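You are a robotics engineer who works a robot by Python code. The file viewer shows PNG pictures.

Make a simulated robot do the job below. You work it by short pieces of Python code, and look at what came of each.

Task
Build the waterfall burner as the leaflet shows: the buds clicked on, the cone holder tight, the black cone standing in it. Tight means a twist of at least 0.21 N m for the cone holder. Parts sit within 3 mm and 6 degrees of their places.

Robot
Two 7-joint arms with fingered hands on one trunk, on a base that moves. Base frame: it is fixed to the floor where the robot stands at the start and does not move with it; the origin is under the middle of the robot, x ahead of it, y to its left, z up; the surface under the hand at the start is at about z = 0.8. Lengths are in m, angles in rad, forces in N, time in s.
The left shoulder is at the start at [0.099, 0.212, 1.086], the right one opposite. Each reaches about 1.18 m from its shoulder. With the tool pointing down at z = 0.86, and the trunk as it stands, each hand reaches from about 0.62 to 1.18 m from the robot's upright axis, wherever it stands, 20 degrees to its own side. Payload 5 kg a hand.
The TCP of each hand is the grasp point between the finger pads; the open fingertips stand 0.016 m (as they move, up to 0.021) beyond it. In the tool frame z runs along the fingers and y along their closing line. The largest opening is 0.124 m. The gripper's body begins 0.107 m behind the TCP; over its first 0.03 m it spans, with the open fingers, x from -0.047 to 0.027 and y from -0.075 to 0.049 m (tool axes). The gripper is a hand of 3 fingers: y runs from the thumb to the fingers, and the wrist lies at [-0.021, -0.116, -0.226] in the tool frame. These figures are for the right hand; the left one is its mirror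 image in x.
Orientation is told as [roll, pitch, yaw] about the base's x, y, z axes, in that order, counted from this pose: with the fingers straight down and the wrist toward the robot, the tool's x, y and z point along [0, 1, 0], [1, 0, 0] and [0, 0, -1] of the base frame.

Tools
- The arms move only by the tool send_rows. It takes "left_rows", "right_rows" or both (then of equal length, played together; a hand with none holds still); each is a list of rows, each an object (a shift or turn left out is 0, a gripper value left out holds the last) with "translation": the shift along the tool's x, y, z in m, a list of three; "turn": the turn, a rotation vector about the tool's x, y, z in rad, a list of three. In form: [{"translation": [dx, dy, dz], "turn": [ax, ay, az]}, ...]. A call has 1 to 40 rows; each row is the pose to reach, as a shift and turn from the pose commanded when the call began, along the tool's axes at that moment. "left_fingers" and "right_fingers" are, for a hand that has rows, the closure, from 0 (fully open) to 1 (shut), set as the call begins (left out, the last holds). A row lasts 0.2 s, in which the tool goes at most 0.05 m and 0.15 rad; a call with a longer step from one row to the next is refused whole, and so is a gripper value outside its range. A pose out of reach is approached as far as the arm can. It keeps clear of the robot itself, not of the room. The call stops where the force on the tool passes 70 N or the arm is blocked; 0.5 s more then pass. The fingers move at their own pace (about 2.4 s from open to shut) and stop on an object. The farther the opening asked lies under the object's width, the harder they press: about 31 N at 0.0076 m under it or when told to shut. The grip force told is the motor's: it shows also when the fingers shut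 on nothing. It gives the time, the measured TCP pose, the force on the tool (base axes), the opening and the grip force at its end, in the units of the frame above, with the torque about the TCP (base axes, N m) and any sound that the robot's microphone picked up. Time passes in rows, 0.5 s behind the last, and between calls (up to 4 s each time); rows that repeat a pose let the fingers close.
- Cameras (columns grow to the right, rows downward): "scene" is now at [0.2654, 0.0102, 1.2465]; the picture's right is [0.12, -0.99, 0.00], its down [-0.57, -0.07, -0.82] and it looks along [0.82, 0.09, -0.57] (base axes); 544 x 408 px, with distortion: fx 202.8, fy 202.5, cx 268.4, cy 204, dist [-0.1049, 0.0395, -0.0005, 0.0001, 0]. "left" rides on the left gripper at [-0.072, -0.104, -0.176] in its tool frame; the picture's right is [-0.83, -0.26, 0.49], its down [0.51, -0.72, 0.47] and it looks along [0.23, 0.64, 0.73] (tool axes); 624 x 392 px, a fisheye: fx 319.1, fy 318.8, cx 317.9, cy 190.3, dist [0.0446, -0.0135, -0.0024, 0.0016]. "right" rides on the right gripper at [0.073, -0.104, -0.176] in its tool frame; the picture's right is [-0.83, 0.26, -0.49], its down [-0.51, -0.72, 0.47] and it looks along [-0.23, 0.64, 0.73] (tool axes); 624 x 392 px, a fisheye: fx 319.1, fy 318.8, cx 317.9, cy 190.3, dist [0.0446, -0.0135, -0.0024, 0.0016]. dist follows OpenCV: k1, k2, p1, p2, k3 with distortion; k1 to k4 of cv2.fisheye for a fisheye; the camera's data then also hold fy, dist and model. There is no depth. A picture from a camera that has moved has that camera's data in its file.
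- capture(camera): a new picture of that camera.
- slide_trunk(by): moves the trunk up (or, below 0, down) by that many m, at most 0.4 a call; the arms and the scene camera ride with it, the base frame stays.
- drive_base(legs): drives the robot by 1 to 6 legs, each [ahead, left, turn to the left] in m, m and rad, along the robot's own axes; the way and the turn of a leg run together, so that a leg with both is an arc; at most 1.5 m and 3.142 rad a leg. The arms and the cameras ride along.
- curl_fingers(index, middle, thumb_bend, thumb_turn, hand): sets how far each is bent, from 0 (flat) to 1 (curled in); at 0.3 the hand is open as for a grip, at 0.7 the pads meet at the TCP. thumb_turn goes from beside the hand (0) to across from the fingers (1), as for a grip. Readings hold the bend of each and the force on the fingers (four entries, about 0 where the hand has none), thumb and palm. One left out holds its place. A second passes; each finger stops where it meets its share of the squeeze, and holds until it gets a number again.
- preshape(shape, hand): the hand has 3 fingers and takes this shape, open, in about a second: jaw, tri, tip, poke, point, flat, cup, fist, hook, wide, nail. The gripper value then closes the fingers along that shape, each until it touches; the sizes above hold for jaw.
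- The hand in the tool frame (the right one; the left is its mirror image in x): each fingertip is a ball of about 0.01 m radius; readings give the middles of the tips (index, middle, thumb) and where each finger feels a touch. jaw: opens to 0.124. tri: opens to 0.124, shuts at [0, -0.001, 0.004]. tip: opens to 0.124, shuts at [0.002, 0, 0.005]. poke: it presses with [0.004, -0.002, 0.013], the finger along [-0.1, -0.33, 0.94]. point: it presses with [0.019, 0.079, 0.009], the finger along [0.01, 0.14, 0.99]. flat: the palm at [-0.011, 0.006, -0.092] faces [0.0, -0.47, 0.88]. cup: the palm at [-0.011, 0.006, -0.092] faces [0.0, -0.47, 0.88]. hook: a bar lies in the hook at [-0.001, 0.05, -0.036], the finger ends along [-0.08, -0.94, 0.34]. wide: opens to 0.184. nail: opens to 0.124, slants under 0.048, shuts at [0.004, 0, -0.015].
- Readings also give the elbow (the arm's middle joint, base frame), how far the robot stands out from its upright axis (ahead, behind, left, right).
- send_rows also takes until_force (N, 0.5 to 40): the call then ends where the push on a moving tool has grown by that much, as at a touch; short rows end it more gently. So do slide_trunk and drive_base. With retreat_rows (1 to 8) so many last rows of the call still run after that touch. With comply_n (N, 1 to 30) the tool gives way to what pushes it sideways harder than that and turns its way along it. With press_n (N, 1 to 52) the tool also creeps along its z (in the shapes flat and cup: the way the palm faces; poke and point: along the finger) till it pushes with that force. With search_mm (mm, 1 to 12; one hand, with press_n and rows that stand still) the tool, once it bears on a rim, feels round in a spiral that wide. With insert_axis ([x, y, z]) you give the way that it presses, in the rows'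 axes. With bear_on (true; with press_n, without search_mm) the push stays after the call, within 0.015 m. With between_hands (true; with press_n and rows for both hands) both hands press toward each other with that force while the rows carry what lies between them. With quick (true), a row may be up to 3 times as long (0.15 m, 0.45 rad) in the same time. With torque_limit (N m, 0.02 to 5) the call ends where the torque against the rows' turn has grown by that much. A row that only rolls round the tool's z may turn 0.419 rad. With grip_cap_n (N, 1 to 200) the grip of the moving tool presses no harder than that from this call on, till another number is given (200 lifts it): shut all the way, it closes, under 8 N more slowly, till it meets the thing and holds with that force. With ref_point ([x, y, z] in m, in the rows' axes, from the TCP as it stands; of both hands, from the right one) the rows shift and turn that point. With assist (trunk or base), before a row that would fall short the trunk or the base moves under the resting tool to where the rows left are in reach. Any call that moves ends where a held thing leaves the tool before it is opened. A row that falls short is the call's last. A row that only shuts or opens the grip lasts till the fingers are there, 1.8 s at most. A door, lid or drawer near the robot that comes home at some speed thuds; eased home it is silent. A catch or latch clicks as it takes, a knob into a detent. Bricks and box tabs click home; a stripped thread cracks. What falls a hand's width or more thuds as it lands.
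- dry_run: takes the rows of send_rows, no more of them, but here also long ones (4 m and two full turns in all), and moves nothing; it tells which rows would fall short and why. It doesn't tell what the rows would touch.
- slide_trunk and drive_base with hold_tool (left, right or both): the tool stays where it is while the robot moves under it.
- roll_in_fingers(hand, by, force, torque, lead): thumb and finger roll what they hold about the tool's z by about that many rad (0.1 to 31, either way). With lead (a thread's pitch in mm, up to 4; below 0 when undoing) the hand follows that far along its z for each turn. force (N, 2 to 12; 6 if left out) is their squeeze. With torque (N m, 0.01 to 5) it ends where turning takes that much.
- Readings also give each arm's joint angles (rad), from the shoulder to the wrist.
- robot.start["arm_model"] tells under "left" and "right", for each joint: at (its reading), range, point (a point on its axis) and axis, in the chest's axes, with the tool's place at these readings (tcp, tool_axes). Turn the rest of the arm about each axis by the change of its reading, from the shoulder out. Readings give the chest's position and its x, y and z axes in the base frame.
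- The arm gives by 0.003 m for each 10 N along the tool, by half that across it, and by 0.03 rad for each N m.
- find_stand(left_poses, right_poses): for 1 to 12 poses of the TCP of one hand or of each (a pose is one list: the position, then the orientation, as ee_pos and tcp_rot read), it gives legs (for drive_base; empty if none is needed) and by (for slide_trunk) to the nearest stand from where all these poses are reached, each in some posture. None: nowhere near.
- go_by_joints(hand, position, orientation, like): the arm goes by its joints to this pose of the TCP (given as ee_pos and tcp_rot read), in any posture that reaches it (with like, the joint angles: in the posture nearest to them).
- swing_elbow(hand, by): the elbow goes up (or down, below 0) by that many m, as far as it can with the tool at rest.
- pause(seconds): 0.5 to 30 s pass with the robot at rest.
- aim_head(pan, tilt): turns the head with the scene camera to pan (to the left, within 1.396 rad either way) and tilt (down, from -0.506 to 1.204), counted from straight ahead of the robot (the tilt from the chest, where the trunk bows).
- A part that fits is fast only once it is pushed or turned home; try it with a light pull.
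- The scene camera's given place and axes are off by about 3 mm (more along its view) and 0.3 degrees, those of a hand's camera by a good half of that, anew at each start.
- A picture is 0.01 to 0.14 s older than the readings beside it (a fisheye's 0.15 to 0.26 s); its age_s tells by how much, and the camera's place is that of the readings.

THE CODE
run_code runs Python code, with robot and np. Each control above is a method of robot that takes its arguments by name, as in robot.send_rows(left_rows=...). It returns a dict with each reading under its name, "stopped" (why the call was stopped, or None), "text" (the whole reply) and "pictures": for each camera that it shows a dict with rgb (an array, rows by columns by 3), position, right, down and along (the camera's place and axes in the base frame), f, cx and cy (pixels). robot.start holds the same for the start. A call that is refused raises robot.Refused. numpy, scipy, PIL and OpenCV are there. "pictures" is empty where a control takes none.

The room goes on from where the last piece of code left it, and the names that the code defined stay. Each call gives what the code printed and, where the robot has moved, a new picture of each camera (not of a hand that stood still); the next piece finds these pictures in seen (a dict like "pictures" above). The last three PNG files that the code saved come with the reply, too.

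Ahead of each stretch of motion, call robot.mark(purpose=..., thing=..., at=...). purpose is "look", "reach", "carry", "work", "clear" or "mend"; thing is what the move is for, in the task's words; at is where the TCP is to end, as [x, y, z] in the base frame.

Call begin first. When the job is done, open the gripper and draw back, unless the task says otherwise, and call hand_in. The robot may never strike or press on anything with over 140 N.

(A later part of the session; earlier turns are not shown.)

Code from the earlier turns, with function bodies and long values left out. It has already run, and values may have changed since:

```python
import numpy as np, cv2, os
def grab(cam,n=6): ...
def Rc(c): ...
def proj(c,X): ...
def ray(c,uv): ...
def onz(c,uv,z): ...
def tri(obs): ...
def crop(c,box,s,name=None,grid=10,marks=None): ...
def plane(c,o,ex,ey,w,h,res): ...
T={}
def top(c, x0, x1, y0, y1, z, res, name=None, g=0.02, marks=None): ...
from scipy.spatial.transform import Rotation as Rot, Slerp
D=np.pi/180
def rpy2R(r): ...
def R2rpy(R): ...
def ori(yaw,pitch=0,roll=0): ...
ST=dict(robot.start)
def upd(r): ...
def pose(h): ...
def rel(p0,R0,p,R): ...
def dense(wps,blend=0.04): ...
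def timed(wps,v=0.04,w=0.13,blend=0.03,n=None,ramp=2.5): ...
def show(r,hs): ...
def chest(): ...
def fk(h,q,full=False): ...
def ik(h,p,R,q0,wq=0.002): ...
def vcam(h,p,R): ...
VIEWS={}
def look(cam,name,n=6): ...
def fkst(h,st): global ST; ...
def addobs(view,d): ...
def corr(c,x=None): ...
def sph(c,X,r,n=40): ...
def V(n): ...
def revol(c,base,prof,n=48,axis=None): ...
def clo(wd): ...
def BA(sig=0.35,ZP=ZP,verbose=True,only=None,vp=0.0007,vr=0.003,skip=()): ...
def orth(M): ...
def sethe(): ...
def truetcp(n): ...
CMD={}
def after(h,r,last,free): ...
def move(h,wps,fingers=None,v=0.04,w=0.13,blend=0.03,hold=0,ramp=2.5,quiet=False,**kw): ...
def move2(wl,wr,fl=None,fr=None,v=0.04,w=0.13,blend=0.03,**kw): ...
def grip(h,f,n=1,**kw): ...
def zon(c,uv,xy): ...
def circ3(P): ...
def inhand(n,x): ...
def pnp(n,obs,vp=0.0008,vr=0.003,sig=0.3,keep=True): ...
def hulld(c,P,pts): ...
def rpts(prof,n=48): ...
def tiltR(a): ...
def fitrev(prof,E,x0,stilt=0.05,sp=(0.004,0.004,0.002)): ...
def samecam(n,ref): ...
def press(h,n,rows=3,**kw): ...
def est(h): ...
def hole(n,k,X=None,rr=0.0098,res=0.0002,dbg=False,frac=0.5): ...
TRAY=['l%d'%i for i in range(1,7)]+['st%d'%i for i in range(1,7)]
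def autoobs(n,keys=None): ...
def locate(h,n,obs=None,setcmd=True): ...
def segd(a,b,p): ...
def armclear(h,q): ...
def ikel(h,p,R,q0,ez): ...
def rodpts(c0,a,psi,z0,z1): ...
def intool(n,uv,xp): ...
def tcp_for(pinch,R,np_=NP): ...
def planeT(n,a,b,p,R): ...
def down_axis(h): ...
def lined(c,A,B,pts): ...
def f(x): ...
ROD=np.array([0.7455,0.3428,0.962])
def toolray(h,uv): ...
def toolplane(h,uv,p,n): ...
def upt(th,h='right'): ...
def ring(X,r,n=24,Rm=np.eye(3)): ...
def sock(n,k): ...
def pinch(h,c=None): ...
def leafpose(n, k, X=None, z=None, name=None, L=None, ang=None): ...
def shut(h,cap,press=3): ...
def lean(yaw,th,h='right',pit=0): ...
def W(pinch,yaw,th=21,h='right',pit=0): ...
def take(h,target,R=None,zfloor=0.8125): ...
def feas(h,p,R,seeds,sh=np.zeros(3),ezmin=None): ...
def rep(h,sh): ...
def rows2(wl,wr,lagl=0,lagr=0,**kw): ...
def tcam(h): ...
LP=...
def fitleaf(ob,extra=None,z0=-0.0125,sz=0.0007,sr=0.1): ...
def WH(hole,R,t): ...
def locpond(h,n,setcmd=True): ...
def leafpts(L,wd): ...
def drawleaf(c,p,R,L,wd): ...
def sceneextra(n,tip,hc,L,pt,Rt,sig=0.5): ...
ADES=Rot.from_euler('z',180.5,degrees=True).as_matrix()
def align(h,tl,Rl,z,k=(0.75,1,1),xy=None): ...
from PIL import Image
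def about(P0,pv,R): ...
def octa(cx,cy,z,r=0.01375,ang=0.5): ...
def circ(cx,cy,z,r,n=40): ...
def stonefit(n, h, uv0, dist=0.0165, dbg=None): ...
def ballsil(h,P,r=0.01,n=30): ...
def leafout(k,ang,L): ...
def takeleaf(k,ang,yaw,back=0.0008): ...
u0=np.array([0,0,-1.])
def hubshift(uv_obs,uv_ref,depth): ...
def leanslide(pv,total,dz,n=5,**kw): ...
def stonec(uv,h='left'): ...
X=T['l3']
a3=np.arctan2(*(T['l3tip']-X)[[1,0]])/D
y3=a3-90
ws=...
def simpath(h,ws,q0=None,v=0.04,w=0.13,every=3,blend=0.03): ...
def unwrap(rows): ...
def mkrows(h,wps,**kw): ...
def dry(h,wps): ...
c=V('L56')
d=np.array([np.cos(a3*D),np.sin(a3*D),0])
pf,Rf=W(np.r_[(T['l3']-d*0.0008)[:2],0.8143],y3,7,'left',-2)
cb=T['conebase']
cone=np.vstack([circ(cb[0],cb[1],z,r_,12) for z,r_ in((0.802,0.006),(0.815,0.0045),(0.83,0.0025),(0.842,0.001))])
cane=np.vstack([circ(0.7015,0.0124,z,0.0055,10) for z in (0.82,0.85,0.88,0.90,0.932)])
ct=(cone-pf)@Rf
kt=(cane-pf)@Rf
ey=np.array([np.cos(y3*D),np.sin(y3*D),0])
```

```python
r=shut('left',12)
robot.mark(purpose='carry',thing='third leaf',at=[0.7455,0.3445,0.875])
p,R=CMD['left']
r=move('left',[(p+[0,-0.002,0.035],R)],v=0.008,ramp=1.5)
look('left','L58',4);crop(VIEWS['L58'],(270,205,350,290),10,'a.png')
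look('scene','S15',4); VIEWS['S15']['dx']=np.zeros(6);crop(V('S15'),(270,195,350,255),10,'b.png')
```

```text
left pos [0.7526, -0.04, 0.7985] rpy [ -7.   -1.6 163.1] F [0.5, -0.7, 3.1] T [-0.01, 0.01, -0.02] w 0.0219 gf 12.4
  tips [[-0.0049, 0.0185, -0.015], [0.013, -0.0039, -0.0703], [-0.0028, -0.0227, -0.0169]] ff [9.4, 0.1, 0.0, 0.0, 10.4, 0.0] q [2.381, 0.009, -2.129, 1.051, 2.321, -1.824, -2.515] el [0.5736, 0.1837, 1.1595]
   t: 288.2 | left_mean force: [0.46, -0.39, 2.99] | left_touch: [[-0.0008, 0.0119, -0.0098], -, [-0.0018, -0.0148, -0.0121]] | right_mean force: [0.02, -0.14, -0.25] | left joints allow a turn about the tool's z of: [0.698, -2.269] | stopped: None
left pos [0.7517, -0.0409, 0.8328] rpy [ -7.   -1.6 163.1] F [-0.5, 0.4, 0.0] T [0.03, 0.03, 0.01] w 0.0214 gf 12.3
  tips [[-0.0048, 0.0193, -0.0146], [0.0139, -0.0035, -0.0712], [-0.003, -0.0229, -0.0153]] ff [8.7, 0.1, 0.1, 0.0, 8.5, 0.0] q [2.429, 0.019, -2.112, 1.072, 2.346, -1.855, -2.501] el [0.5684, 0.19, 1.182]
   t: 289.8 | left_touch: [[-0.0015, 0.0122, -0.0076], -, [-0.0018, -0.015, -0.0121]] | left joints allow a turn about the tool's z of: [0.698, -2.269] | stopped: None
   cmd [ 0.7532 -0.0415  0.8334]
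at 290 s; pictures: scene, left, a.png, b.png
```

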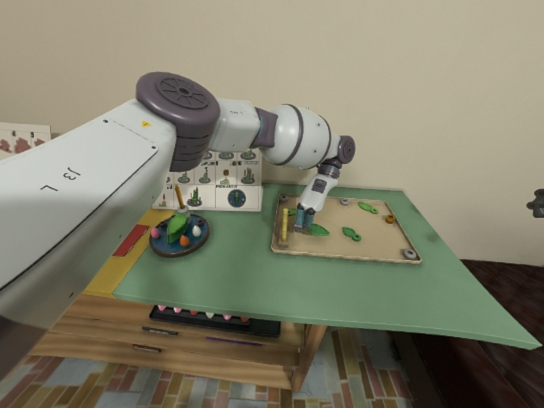

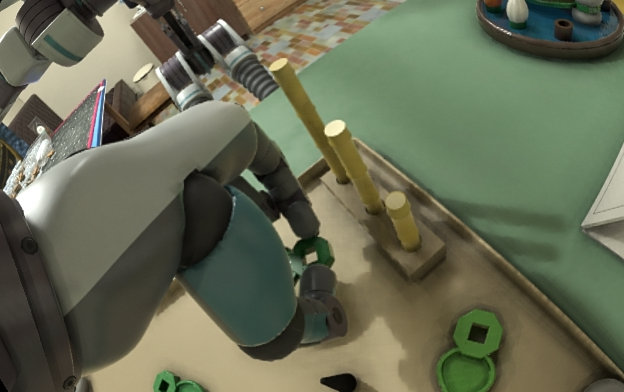

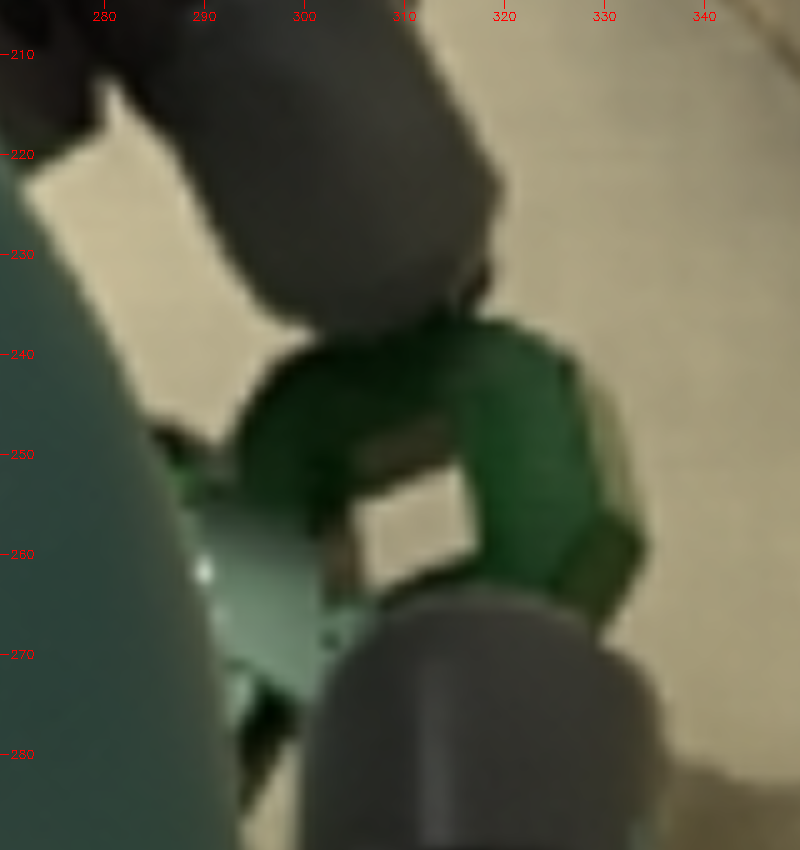

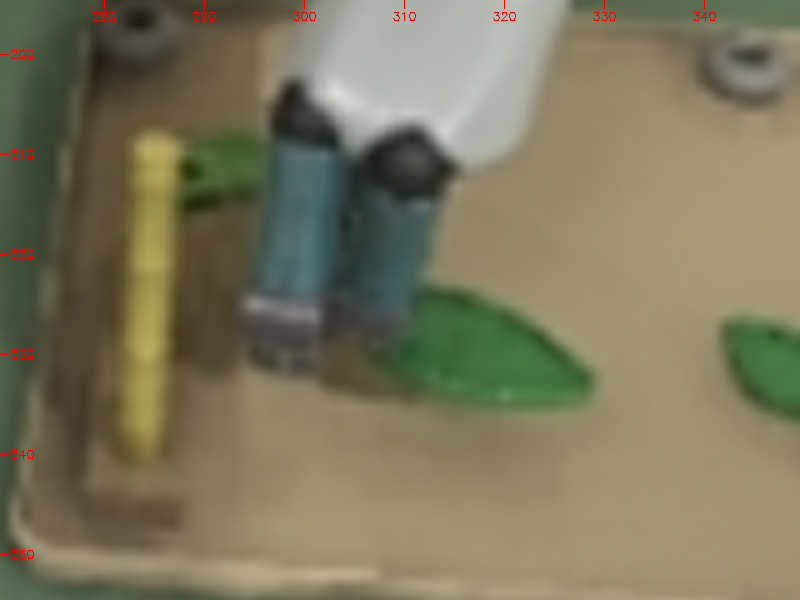

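```python
TRAY.remove('l3')
tl=np.array([-0.0005,-0.003,-0.0115]);p,R=CMD['left'];h0=p+R@tl
Rr=lean(90.5,4,'left',-2)
ws=[WH([h0[0],h0[1]-0.012,0.965],R,tl),WH([0.757,-0.01,1.005],lean(y3+35,7,'left',-2),tl),WH([0.76,0.09,1.01],lean(-80,7,'left',-2),tl),WH([0.755,0.2,1.01],lean(0,6,'left',-2),tl),WH([0.748,0.32,1.003],lean(72,4,'left',-2),tl),WH([ROD[0],ROD[1],0.985],Rr,tl)]
rows=mkrows('left',ws,v=0.046,w=0.148,blend=0.02,ramp=2);print(len(rows))
if len(rows)<=40: print(robot.dry_run(left_rows=rows)['text'])
q=simpath('left',ws,v=0.046,w=0.148,blend=0.02,every=4)
```

```text
39
every row is in reach
left fingertips at the last pose, as now bent (base frame): [[0.75, 0.364, 0.988], [0.728, 0.34, 1.043], [0.748, 0.322, 0.988]]
0 [ 0.753 -0.042  0.843] [ 2.48 -0.02 -2.2   1.06  2.43 -1.84 -2.55] 0.0 clr (array([0.187, 0.646]), array([0.563, 0.176, 1.2  ]))
4 [ 0.753 -0.04   0.966] [ 2.64 -0.01 -2.25  1.01  2.66 -1.92 -2.43] 0.0 clr (array([0.288, 0.665]), array([0.54 , 0.179, 1.273]))
8 [0.754 0.002 0.994] [ 2.56  0.25 -1.98  1.1   2.64 -1.78 -1.82] 0.0 clr (array([0.312, 0.727]), array([0.544, 0.296, 1.243]))
12 [0.757 0.041 0.996] [ 2.53  0.49 -1.86  1.3   2.58 -1.46 -1.32] 0.0 clr (array([0.339, 0.9  ]), array([0.515, 0.407, 1.222]))
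16 [0.759 0.081 0.998] [ 2.65  0.69 -1.98  1.54  2.5  -1.06 -0.85] 0.0 clr (array([0.357, 1.   ]), array([0.456, 0.491, 1.246]))
20 [0.759 0.128 0.999] [ 2.73  0.86 -2.02  1.78  2.07 -0.81 -0.1 ] 0.0 clr (array([0.372, 1.   ]), array([0.395, 0.554, 1.246]))
24 [0.759 0.175 0.999] [ 2.7   0.98 -1.91  1.96  1.47 -0.95  0.8 ] 0.0 clr (array([0.376, 1.   ]), array([0.364, 0.589, 1.22 ]))
28 [0.756 0.228 0.997] [ 2.68  0.98 -1.87  2.04  1.2  -1.31  1.43] 0.0 clr (array([0.367, 1.   ]), array([0.364, 0.591, 1.215]))
32 [0.752 0.286 0.994] [ 2.67  0.93 -1.88  1.99  1.19 -1.68  1.9 ] 0.0 clr (array([0.352, 1.   ]), array([0.383, 0.574, 1.222]))
36 [0.747 0.338 0.98 ] [ 2.75  0.83 -2.06  1.86  1.38 -1.86  2.36] 0.0 clr (array([0.338, 1.   ]), array([0.401, 0.544, 1.257]))
38 [0.746 0.346 0.974] [ 2.78  0.8  -2.13  1.82  1.45 -1.86  2.45] 0.0 clr (array([0.335, 1.   ]), array([0.404, 0.534, 1.269]))
at 290 s; pictures: scene
```

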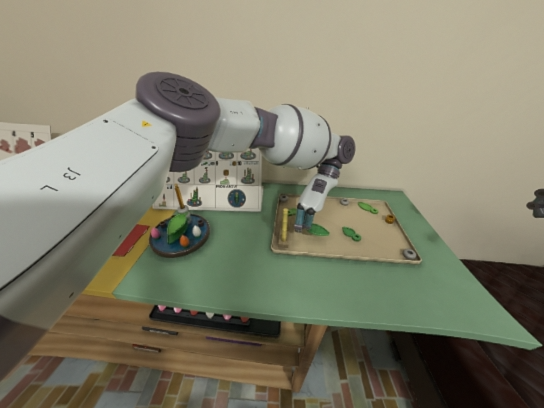

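```python
r=move('left',ws,v=0.046,w=0.148,blend=0.02,ramp=2)
look('left','L59',8);crop(VIEWS['L59'],(280,220,360,295),11,'a.png',grid=5)
look('scene','S16',6); VIEWS['S16']['dx']=np.zeros(6);crop(V('S16'),(135,150,215,230),10,'b.png')
```

```text
left pos [0.7459, 0.3468, 0.9725] rpy [-4.2 -2.  90.5] F [-1.1, 0.4, -0.2] T [0.06, -0.03, -0.01] w 0.0208 gf 12.2
  tips [[-0.0048, 0.0193, -0.0146], [0.0139, -0.0035, -0.0712], [-0.003, -0.0229, -0.0153]] ff [9.8, 0.0, 0.1, 0.0, 9.5, 0.0] q [2.655, 0.846, -1.951, 1.829, 1.367, -1.962, 2.44] el [0.412, 0.5504, 1.2247]
   t: 298.0 | left_touch: [[-0.0014, 0.0122, -0.0077], -, [-0.0025, -0.0163, -0.0102]] | left joints allow a turn about the tool's z of: [5.236, -0.698] | stopped: None
   cmd [0.7458 0.3462 0.9736]
at 298 s; pictures: scene, left, a.png, b.png
```

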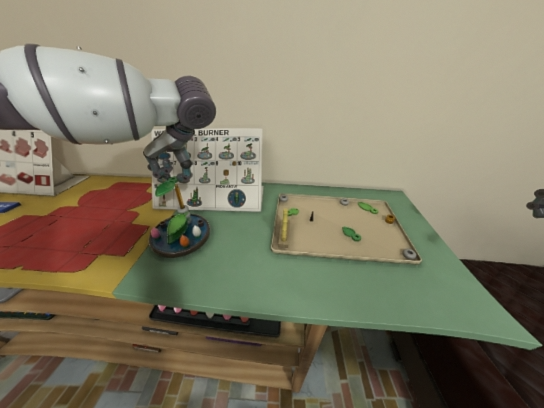

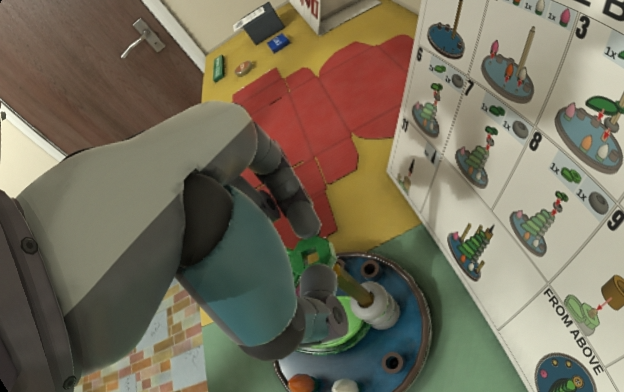

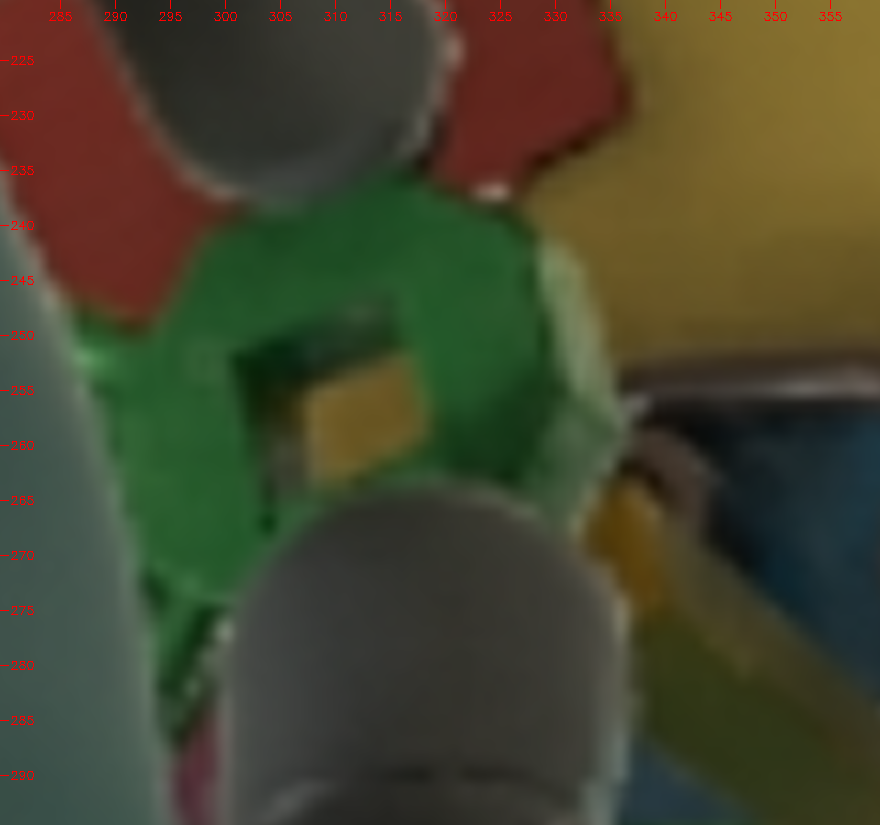

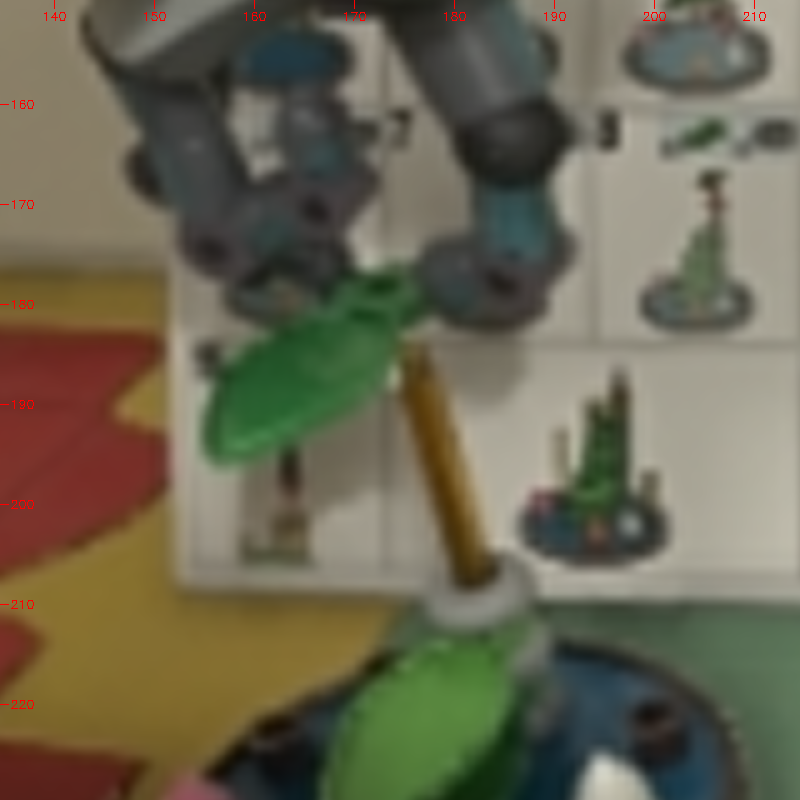

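```python
cmd0=CMD['left']
def locrod(n,sh=None,socks=('sockL1','sockL2','sockR')):
    ob={}
    cs=rodpts(ROD,0.0098,-2*D,0.95,0.95);T['shA'],T['shB']=cs[0],cs[1]
    VIEWS[n]['dx']=np.zeros(6)
    for k in socks:
        o=sock(n,k)
        if o and 85<o[1]<130: ob[k]=o[0]
        else: print('skip',k,o)
    if sh: ob.update(sh)
    pnp(n,ob,sig=0.4,keep=False,vp=0.001)
    p,R=truetcp(n);pe,Re=est('left')
    print('true',p.round(4),(R2rpy(R)/D).round(2),'est',pe.round(4),(R2rpy(Re)/D).round(2),'cmd',CMD['left'][0].round(4))
    return p,orth(R+Re),pe
pt,Rt,pe=locrod('L59',{'shA':(337,263.5),'shB':(339.5,274.5)},('sockL1','sockR'))
ob={'h--':(315,246.3),'h+-':(300.7,251.6),'h++':(304,266.5),'h-+':(318.8,259.7),'g+-':(307,255),'v2':(327.3,239.5),'v3':(330.3,254.7),'b3':(336.3,259)}
tl,Rl=fitleaf(ob,z0=-0.012)
tl,Rl=fitleaf(ob,sceneextra('S16',(155.7,195.3),(172.8,178.2),0.084,pt,Rt),z0=-0.012)
print('hole true',(pt+Rt@tl).round(4),'est',(pe+Rt@tl).round(4),'leaf err',Rot.from_matrix((Rt@Rl).T@ADES).as_rotvec()/D)
c=V('L59');crop(c,(280,220,400,320),7,'a.png',marks=np.vstack([proj(tcam('left'),np.array(list(LP.values()))@Rl.T+tl),proj(c,rodpts(ROD,0.0098,-2*D,0.875,0.95)),proj(c,circ(*ROD[:2],0.962,0.0036,12))]))
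```

```text
L59 dx [0.32 1.91 0.71] [-0.13 -0.04  0.03] res [ 0.5 -0.3 -0.4 -0.6 -0.4  0.   0.4  0.7]
true [0.7449 0.3456 0.972 ] [-4.45 -2.16 90.27] est [0.7457 0.3457 0.973 ] [-4.33 -1.94 90.43] cmd [0.7458 0.3462 0.9736]
leaf in tool [-0.0005 -0.0033 -0.0121] roll,sag,yaw [-1.3 -2.1 -3.6] sd [1.2 1.  0.6] res [ 0.3 -2.5  0.8  0.1  0.5 -0.9 -0.3  0.4  0.   1.3 -2.   0.1  1.2  1.3
 -0.4  0.3 -0.1 -0.2 -0.4 -0.6]
leaf in tool [-0.0005 -0.0032 -0.0121] roll,sag,yaw [-1.3 -2.2 -3.8] sd [1.2 0.8 0.6] res [ 0.3 -2.5  0.8  0.   0.4 -1.  -0.3  0.4 -0.   1.1 -1.9  0.1  1.2  1.4
 -0.4  0.4 -0.1 -0.2 -0.4 -0.7  0.6  0.1]
hole true [0.7446 0.342  0.984 ] est [0.7453 0.3421 0.985 ] leaf err [ 3.53808775 -2.15032654  3.89057882]
at 298 s; pictures: a.png
```

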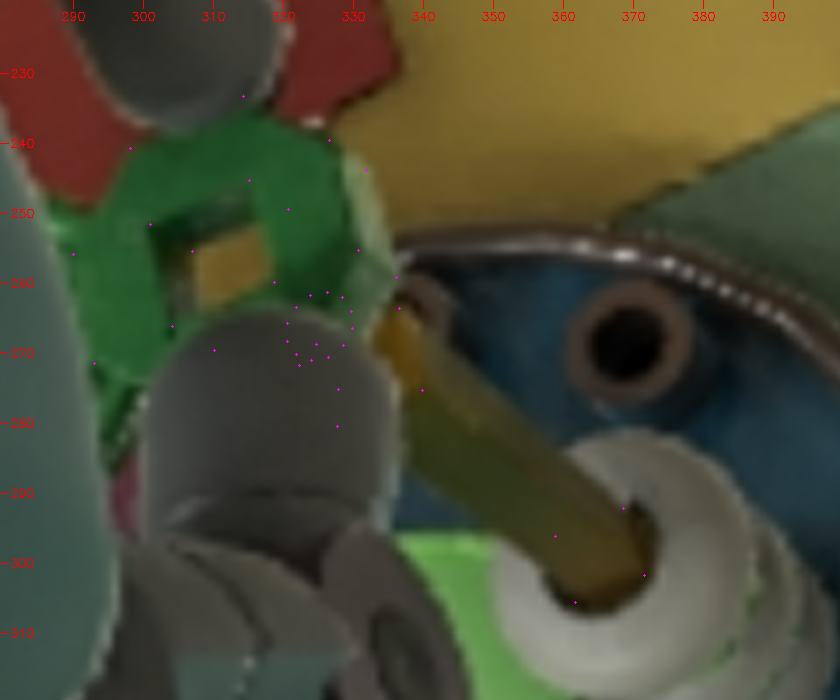

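```python
CMD['left']=((pt+pe+cmd0[0])/3,Rt)
w1=align('left',tl,Rl,0.976,xy=(0.7463,0.3424));w2=(w1[0]+[0,0,-0.014],w1[1]);print(R2rpy(w1[1])/D)
r=move('left',[w1,w2],v=0.004,w=0.04,blend=0.001,ramp=1.5,until_force=2.5)
def hubview(n):
    look('left',n,8);pe,Re=est('left');print('hole est',(pe+Re@tl).round(4),'leaf err',(Rot.from_matrix((Re@Rl).T@ADES).as_rotvec()/D).round(1))
    im=crop(VIEWS[n],(285,230,355,290),12,None,grid=5,marks=proj(tcam('left'),np.array([tl,tl-Rl[:,2]*0.008])))
    Image.fromarray((255*(im/255.)**0.75).astype(np.uint8)).save('a.png');print(proj(tcam('left'),np.array([tl,tl-Rl[:,2]*0.008])).round(1))
hubview('L60')
```

```text
[-2.22189754  0.53823249 94.24863521]
left pos [0.7459, 0.3437, 0.9511] rpy [-2.3  0.5 94.3] F [-0.7, -0.5, -0.6] T [-0.01, -0.02, -0.02] w 0.0208 gf 12.2
  tips [[-0.0048, 0.0193, -0.0146], [0.0139, -0.0035, -0.0712], [-0.003, -0.0229, -0.0153]] ff [9.8, 0.0, 0.0, 0.0, 9.5, 0.0] q [2.608, 0.843, -1.937, 1.791, 1.412, -1.96, 2.482] el [0.4159, 0.5497, 1.2134]
   t: 299.9 | left_touch: [[-0.0011, 0.0118, -0.0078], -, [-0.0023, -0.0157, -0.01]] | left joints allow a turn about the tool's z of: [5.236, -0.698] | stopped: None
   cmd [0.746  0.3455 0.9499]
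hole est [0.7458 0.341  0.9624] leaf err [ 1.  -0.1  0. ]
[[309.7 255.7]
 [315.5 259.5]]
at 300 s; pictures: scene, left, a.png
```

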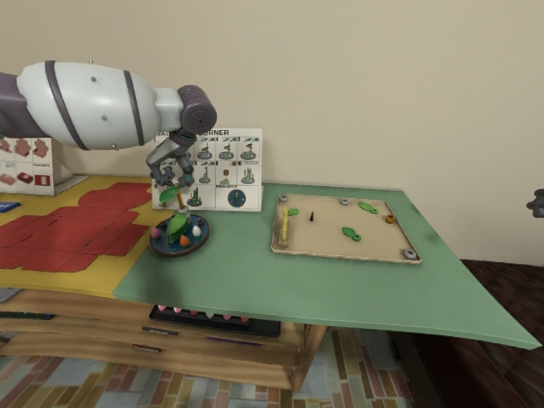

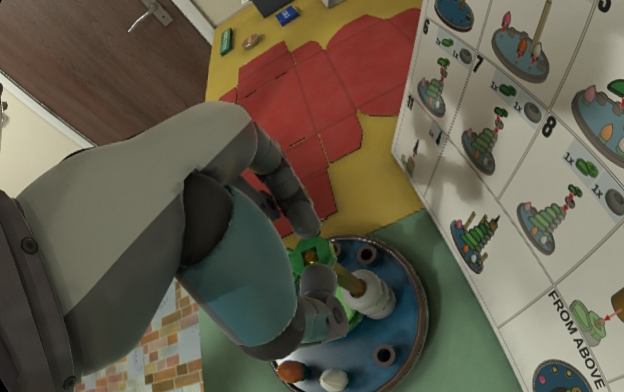

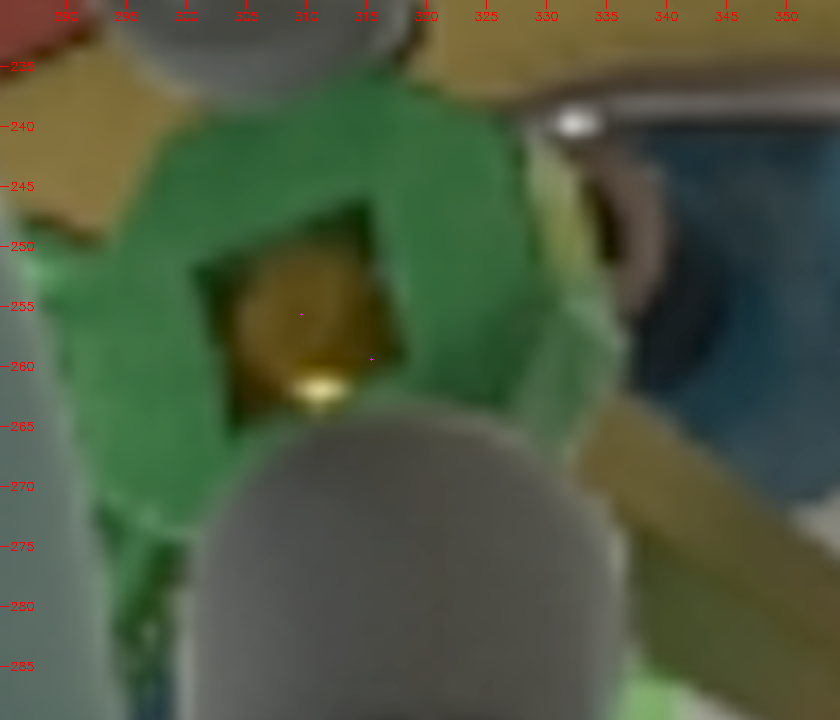

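```python
p,R=CMD['left']
r=move('left',[(p+[0,0.0002,-0.015],R)],v=0.003,w=0.04,blend=0.0,ramp=1,until_force=4)
if r['stopped'] is None and np.linalg.norm(r['left_force'])<3:
    pv=np.array([-0.0007,-0.0025,-0.0085])
    r=leanslide(pv,17,0.016)
    if r['stopped'] is None:
        F=np.array(r['left_force']);d=np.r_[F[:2]*0.00022,0];p,R=CMD['left']
        r=move('left',[(p+d+[0,0,-0.005],R),(p+d+[0,0,0.868-p[2]],R)],v=0.005,w=0.04,blend=0.002,ramp=1.5,until_force=6,comply_n=1.5)
look('left','L61',4);crop(VIEWS['L61'],(260,200,380,320),7,'a.png')
```

```text
left pos [0.7467, 0.3451, 0.9357] rpy [-2.3  0.3 94.1] F [0.8, -1.6, 1.3] T [-0.02, 0.0, 0.0] w 0.0201 gf 11.8
  tips [[-0.0056, 0.0191, -0.0153], [0.0139, -0.0035, -0.0712], [-0.003, -0.0229, -0.0153]] ff [9.9, 0.1, 0.0, 0.1, 12.3, 0.0] q [2.592, 0.843, -1.951, 1.794, 1.4, -1.939, 2.491] el [0.4219, 0.5481, 1.2109]
   t: 301.8 | left_touch: [[-0.0019, 0.0127, -0.0068], -, [0.0006, -0.0159, -0.0068]] | left joints allow a turn about the tool's z of: [5.236, -0.698] | stopped: None
   cmd [0.746  0.3457 0.9349]
left pos [0.7474, 0.3443, 0.9203] rpy [-19.4   0.4  94.2] F [1.2, 0.6, 2.9] T [-0.01, 0.02, -0.1] w 0.0196 gf 12.2
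  tips [[-0.0062, 0.0184, -0.0151], [0.0139, -0.0035, -0.0712], [-0.0039, -0.0228, -0.0165]] ff [10.8, 0.1, 0.0, 0.1, 10.8, 0.1] q [2.587, 0.92, -1.974, 1.981, 1.187, -1.834, 2.731] el [0.3988, 0.5725, 1.198]
   t: 303.9 | left_touch: [[0.0001, 0.0121, -0.0066], -, [-0.0005, -0.0167, -0.006]] | left joints allow a turn about the tool's z of: [2.269, -0.349] | stopped: None
   cmd [0.7485 0.3459 0.9191]
left pos [0.748, 0.3442, 0.8751] rpy [-19.1   0.5  94.1] F [0.8, 1.1, 0.5] T [0.01, -0.02, 0.03] w 0.0193 gf 11.9
  tips [[-0.0057, 0.0192, -0.0136], [0.0139, -0.0035, -0.0712], [-0.0036, -0.0228, -0.0158]] ff [11.2, 0.1, 0.1, 0.1, 11.2, 0.1] q [2.51, 0.918, -1.977, 1.983, 1.133, -1.805, 2.766] el [0.4034, 0.573, 1.1741]
   t: 306.7 | left_touch: [[-0.001, 0.0116, -0.0073], -, [0.0, -0.016, -0.0069]] | left joints allow a turn about the tool's z of: [2.269, -0.349] | stopped in row 12 (left hand): the force on the tool changed by as much as was asked; the commanded pose now lies on the row's line, as far along as the tool got | stopped: stopped in row 12 (left hand): the force on the tool changed by as much as was asked; the commanded pose now lies on the row's line, as far along as the tool got
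   cmd [0.7485 0.3444 0.8754]
at 307 s; pictures: scene, left, a.png
```

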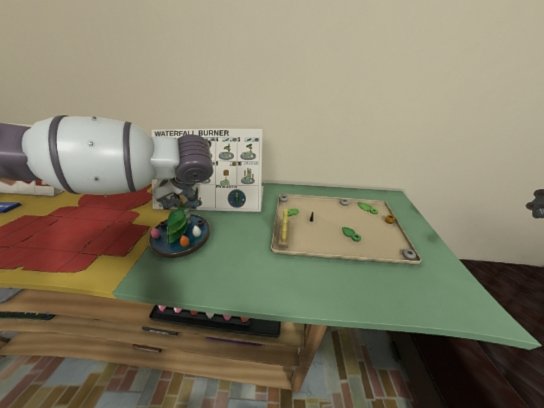

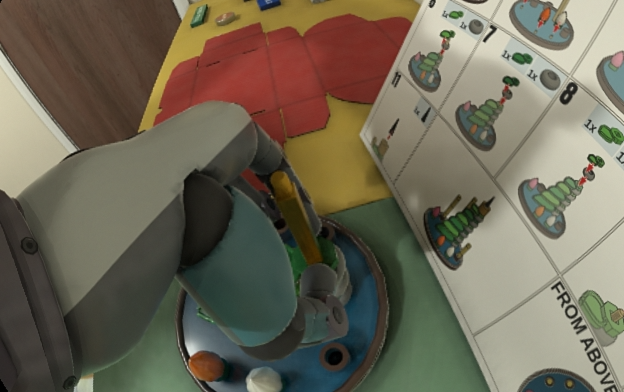

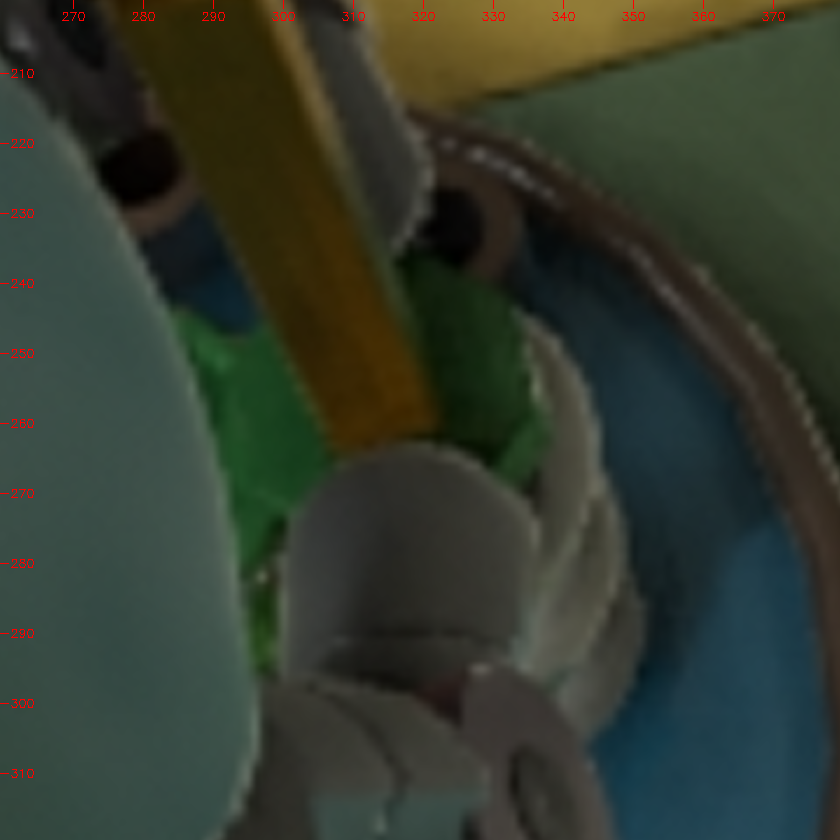

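```python
robot.mark(purpose='clear',thing='third leaf',at=[0.748,0.344,1.0])
p,R=CMD['left']
r=move('left',[(p+[0,0,0.0005],R)],fingers=clo(0.045),v=0.005,hold=1)
look('left','L62',4);crop(VIEWS['L62'],(260,200,380,320),7,'a.png')
X=T['st1'];pc=pinch('left');p,R=CMD['left']
tipg=np.array([-0.006,0.055,0.0]);Rd=lean(95,21,'left',4)
ws=[(p+[0,0,1.015-pc[2]],R),W([0.85,0.10,1.015],95,21,'left'),WH([X[0]-0.005,X[1]+0.01,0.93],Rd,tipg),WH([X[0],X[1],0.85],Rd,tipg)]
print(dry('left',ws+[WH([X[0],X[1],0.822],Rd,tipg),WH([0.931,-0.04,0.822],Rd,tipg),W([0.931,-0.04,0.814],97,21,'left')]))
q=simpath('left',ws+[WH([X[0],X[1],0.822],Rd,tipg)])
print(T['leafTR'],T['leafBR'],T['leafBL'])
for yw,ln in((90,0),(84,10),(84,21),(-90,0),(-84,0),(-96,0),(-90,8)):
    print(yw,ln,[np.round(x,3) for x in feas('left',*W([*T['st3'][:2],0.814],yw,ln,'left'),[np.array([2.1,-0.04,-1.6,1.0,0.9,-1.7,1.9]),np.array([2.3,0.1,-2,1.0,2.0,-1.5,-1.0])])[1:]])
```

```text
left pos [0.7503, 0.3446, 0.8758] rpy [-19.1   0.5  94.1] F [0.5, -0.3, 0.6] T [-0.01, 0.01, 0.03] w 0.0455 gf 0.0
  tips [[-0.0027, 0.032, -0.0146], [0.0128, -0.0041, -0.0571], [-0.0033, -0.0339, -0.0167]] ff [0.0, 0.0, 0.0, 0.0, 0.0, 0.1] q [2.508, 0.916, -1.976, 1.979, 1.133, -1.805, 2.765] el [0.4059, 0.5707, 1.1737]
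   t: 308.5 | left joints allow a turn about the tool's z of: [2.269, -0.349] | stopped: None
   cmd [0.7485 0.3444 0.8759]
every row is in reach
left fingertips at the last pose, as now bent (base frame): [[0.928, -0.008, 0.813], [0.902, -0.047, 0.846], [0.935, -0.074, 0.815]]
0 [0.749 0.344 0.884] [ 2.56  0.91 -2.02  1.98  1.16 -1.79  2.77] 0.0 clr (array([0.267, 1.   ]), array([0.404, 0.57 , 1.188]))
3 [0.749 0.342 0.983] [ 2.75  0.88 -2.05  1.96  1.3  -1.83  2.69] 0.0 clr (array([0.334, 1.   ]), array([0.387, 0.562, 1.249]))
6 [0.793 0.241 0.999] [ 2.74  0.64 -2.04  1.82  1.41 -1.82  2.79] 0.0 clr (array([0.292, 1.   ]), array([0.452, 0.474, 1.284]))
9 [0.838 0.134 0.999] [ 2.72  0.39 -2.06  1.61  1.5  -1.78  2.83] 0.0 clr (array([0.275, 1.   ]), array([0.502, 0.365, 1.301]))
12 [0.895 0.04  0.965] [ 2.63  0.17 -2.08  1.34  1.54 -1.71  2.81] 0.0 clr (array([0.266, 0.831]), array([0.539, 0.263, 1.275]))
15 [ 0.939 -0.024  0.89 ] [ 2.48  0.02 -2.08  1.09  1.51 -1.65  2.78] 0.0 clr (array([0.214, 0.639]), array([0.564, 0.189, 1.208]))
18 [ 0.942 -0.029  0.824] [ 2.39  0.   -2.08  1.06  1.45 -1.62  2.81] 0.0 clr (array([0.16 , 0.609]), array([0.572, 0.182, 1.163]))
[0.99651502 0.11831055 1.06607164] [0.85639534 0.10403839 0.8010413 ] [0.81830084 0.52333305 0.80377447]
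90 0 [np.float64(0.053), np.float64(0.0), array([ 2.122, -0.401, -1.574,  0.36 ,  1.028, -1.836,  2.26 ])]
84 10 [np.float64(0.022), np.float64(0.0), array([ 2.104, -0.401, -1.575,  0.408,  0.905, -1.758,  2.287])]
84 21 [np.float64(0.001), np.float64(0.0), array([ 2.095, -0.401, -1.631,  0.456,  0.852, -1.703,  2.437])]
-90 0 [np.float64(0.004), np.float64(0.156), array([ 2.122, -0.246, -1.565,  0.197,  2.141, -1.245, -1.249])]
-84 0 [np.float64(0.0), np.float64(0.256), array([ 2.121, -0.146, -1.57 ,  0.411,  2.08 , -1.136, -1.051])]
-96 0 [np.float64(0.013), np.float64(0.134), array([ 2.12 , -0.258, -1.542,  0.169,  2.138, -1.297, -1.353])]
-90 8 [np.float64(0.025), np.float64(0.128), array([ 2.115, -0.252, -1.528,  0.163,  2.145, -1.321, -1.205])]
at 309 s; pictures: scene, left, a.png
```

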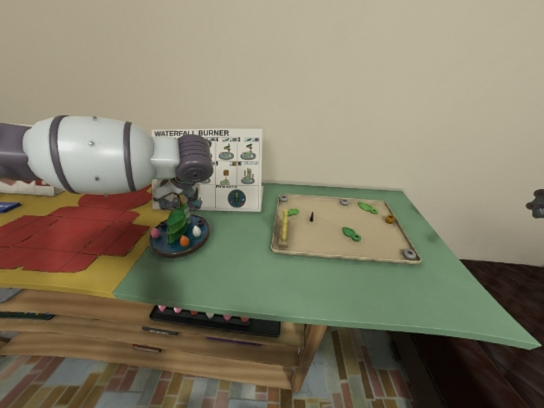

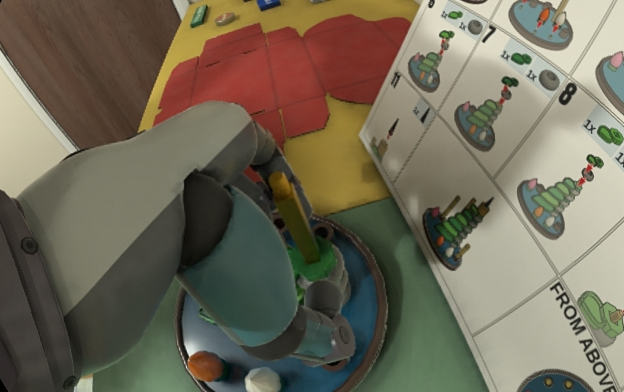

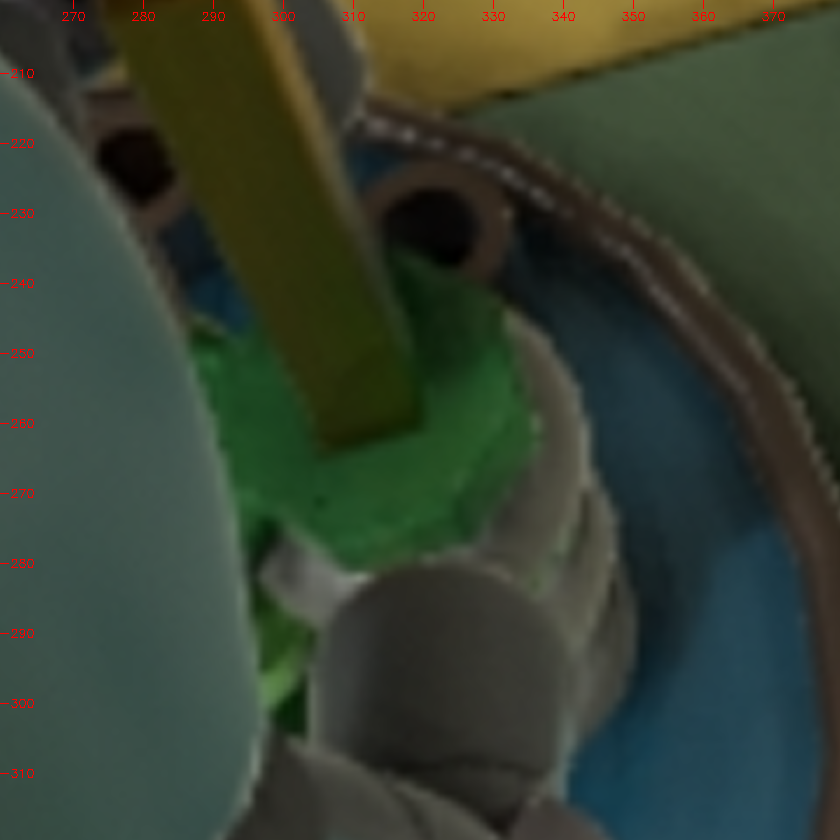

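```python
robot.mark(purpose='reach',thing='fourth stone',at=[0.945,-0.028,0.82])
ws=[(p+[0,0,1.015-pc[2]],R),W([0.83,0.04,1.015],95,21,'left'),WH([X[0]-0.015,X[1]-0.003,0.93],Rd,tipg),WH([X[0],X[1],0.85],Rd,tipg)]
r=move('left',ws,fingers=clo(0.09))
locate('left','L63')
c=V('L63');crop(c,(200,100,420,392),3,'a.png',marks=proj(c,circ(*X[:2],0.8157,0.0075)))
```

```text
left pos [0.9426, -0.0284, 0.8515] rpy [-21.    4.   95.1] F [0.7, -0.2, 0.7] T [0.01, 0.06, 0.0] w 0.0939 gf 0.1
  tips [[-0.0004, 0.0543, 0.0051], [0.0128, -0.0041, -0.0571], [0.0004, -0.0556, 0.0038]] ff [0.0, 0.0, 0.0, 0.1, 0.1, 0.0] q [2.358, 0.035, -1.944, 1.061, 1.34, -1.709, 2.779] el [0.5745, 0.1921, 1.1549]
   t: 312.7 | left joints allow a turn about the tool's z of: [6.283, -0.349] | stopped: None
   cmd [ 0.9415 -0.0288  0.8517]
[]
Traceback (most recent call last):
  File "code29", line 19, in locate
    print(list(o));pnp(n,o,sig=0.4)
                   ~~~^^^^^^^^^^^^^
  File "code22", line 5, in pnp
    s=least_squares(f,np.zeros(6),x_scale=0.001);c['dx']=s.x
  File "code22", line 4, in <lambda>
    f=lambda x:np.r_[((proj(corr(c,CAL[c['cam']]+x),X)-U)/sig).ravel(),x[:3]/vp,x[3:]/vr]
                       ~~~~^^^^^^^^^^^^^^^^^^^^^^^^^^^
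  File "code2", line 23, in proj
    return np.stack([c['f']*x+c['cx'],c['fy']*y+c['cy']],-1).reshape(sh+(2,))
           ~~~~~~~~~~~~~~~~~~~~~~~~~~~~~~~~~~~~~~~~~~~~~~~~~~~~~~~~~^^^^^^^^^
ValueError: cannot reshape array of size 0 into shape (2,)
at 313 s; pictures: scene, left
```

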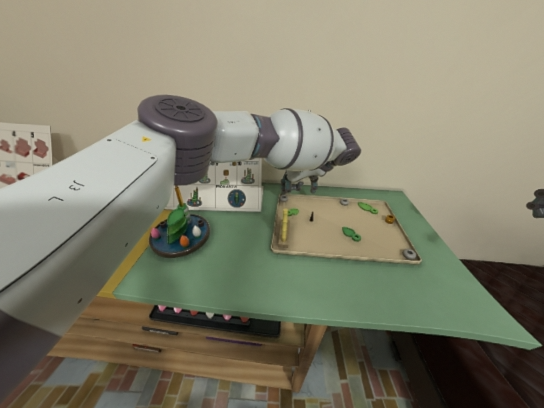

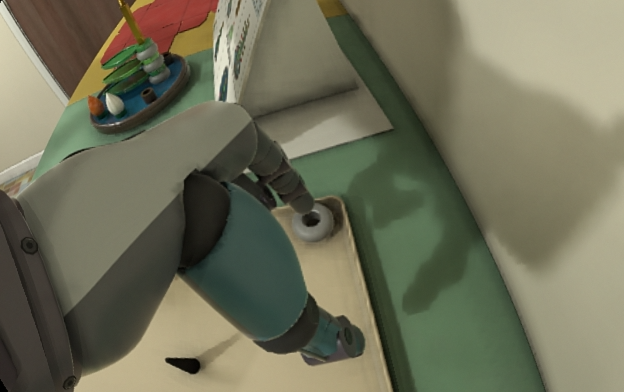

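```python
c=V('L63');crop(c,(270,180,360,260),9,'a.png',marks=np.vstack([proj(c,circ(*X[:2],0.8157,0.0075)),ballsil('left',ST['left_fingertips'][0])]))
crop(c,(85,0,200,135),7,'b.png')
pe,Re=est('left');print(pe+Re@np.array(ST['left_fingertips'][0]),pe+Re@np.array(ST['left_fingertips'][2]));pt,Rt=truetcp('L63');print(pt+Rt@np.array(ST['left_fingertips'][0]))
```

```text
[0.93911354 0.02538365 0.84302607] [ 0.94749669 -0.08386432  0.85168314]
[0.93878382 0.02592158 0.84277765]
at 313 s; pictures: a.png, b.png
```

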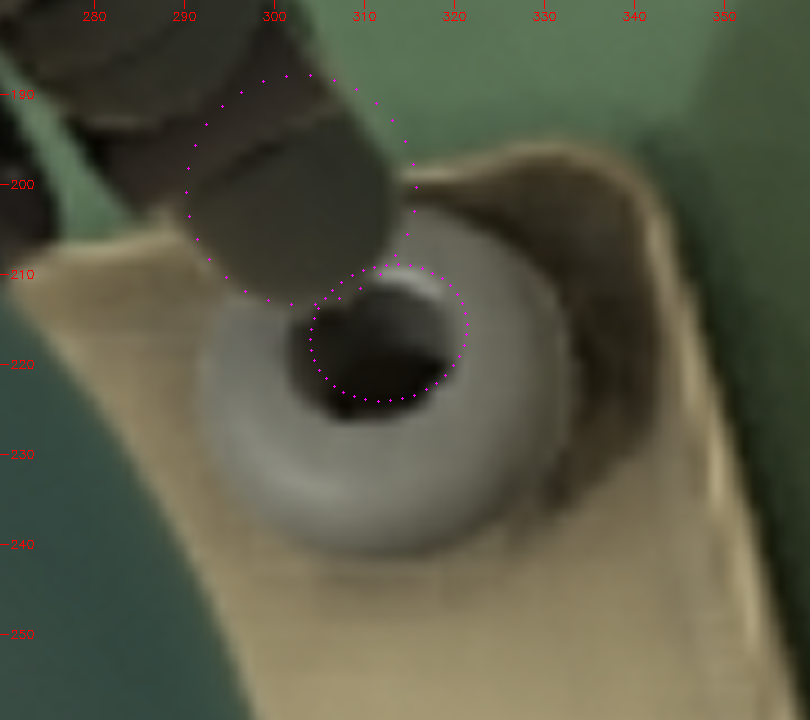

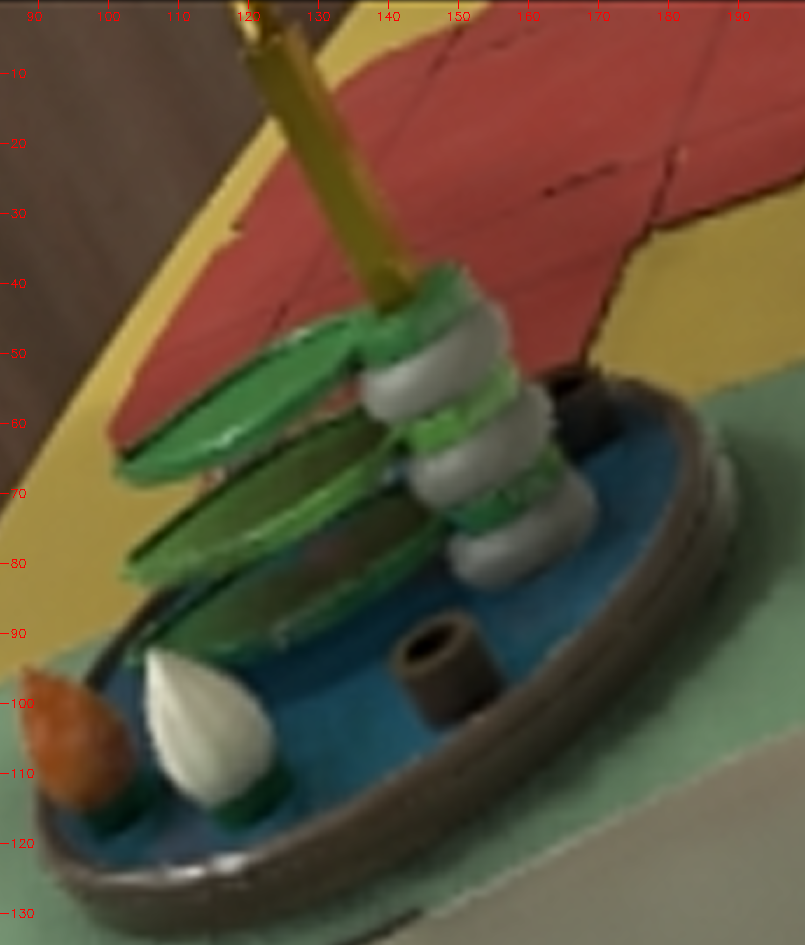

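```python
p,R=CMD['left'];d=np.array([0.0015,0.0003,0])
r=move('left',[(p+d+[0,0,-0.006],R),(p+d+[0,0,-0.028],R)],v=0.005,blend=0.002,ramp=1,until_force=2.5)
pe,Re=est('left');print(pe+Re@np.array(ST['left_fingertips'][0]))
look('left','L64',4);crop(VIEWS['L64'],(260,160,360,250),8,'a.png')
```

```text
left pos [0.9454, -0.0278, 0.8368] rpy [-21.1   3.8  95.1] F [-0.5, -0.2, -0.5] T [-0.01, 0.0, -0.01] w 0.0939 gf 0.1
  tips [[-0.0004, 0.0543, 0.0051], [0.0128, -0.0041, -0.0571], [0.0004, -0.0556, 0.0038]] ff [0.2, 0.0, 0.0, 0.1, 0.0, 0.0] q [2.337, 0.031, -1.944, 1.047, 1.323, -1.702, 2.78] el [0.5746, 0.1948, 1.1412]
   t: 314.3 | left joints allow a turn about the tool's z of: [6.283, -0.349] | stopped in row 6 (left hand): the force on the tool changed by as much as was asked; the commanded pose now lies on the row's line, as far along as the tool got | stopped: stopped in row 6 (left hand): the force on the tool changed by as much as was asked; the commanded pose now lies on the row's line, as far along as the tool got
   cmd [ 0.9443 -0.0275  0.8373]
[0.94169882 0.02638794 0.82906533]
at 314 s; pictures: scene, left, a.png
```

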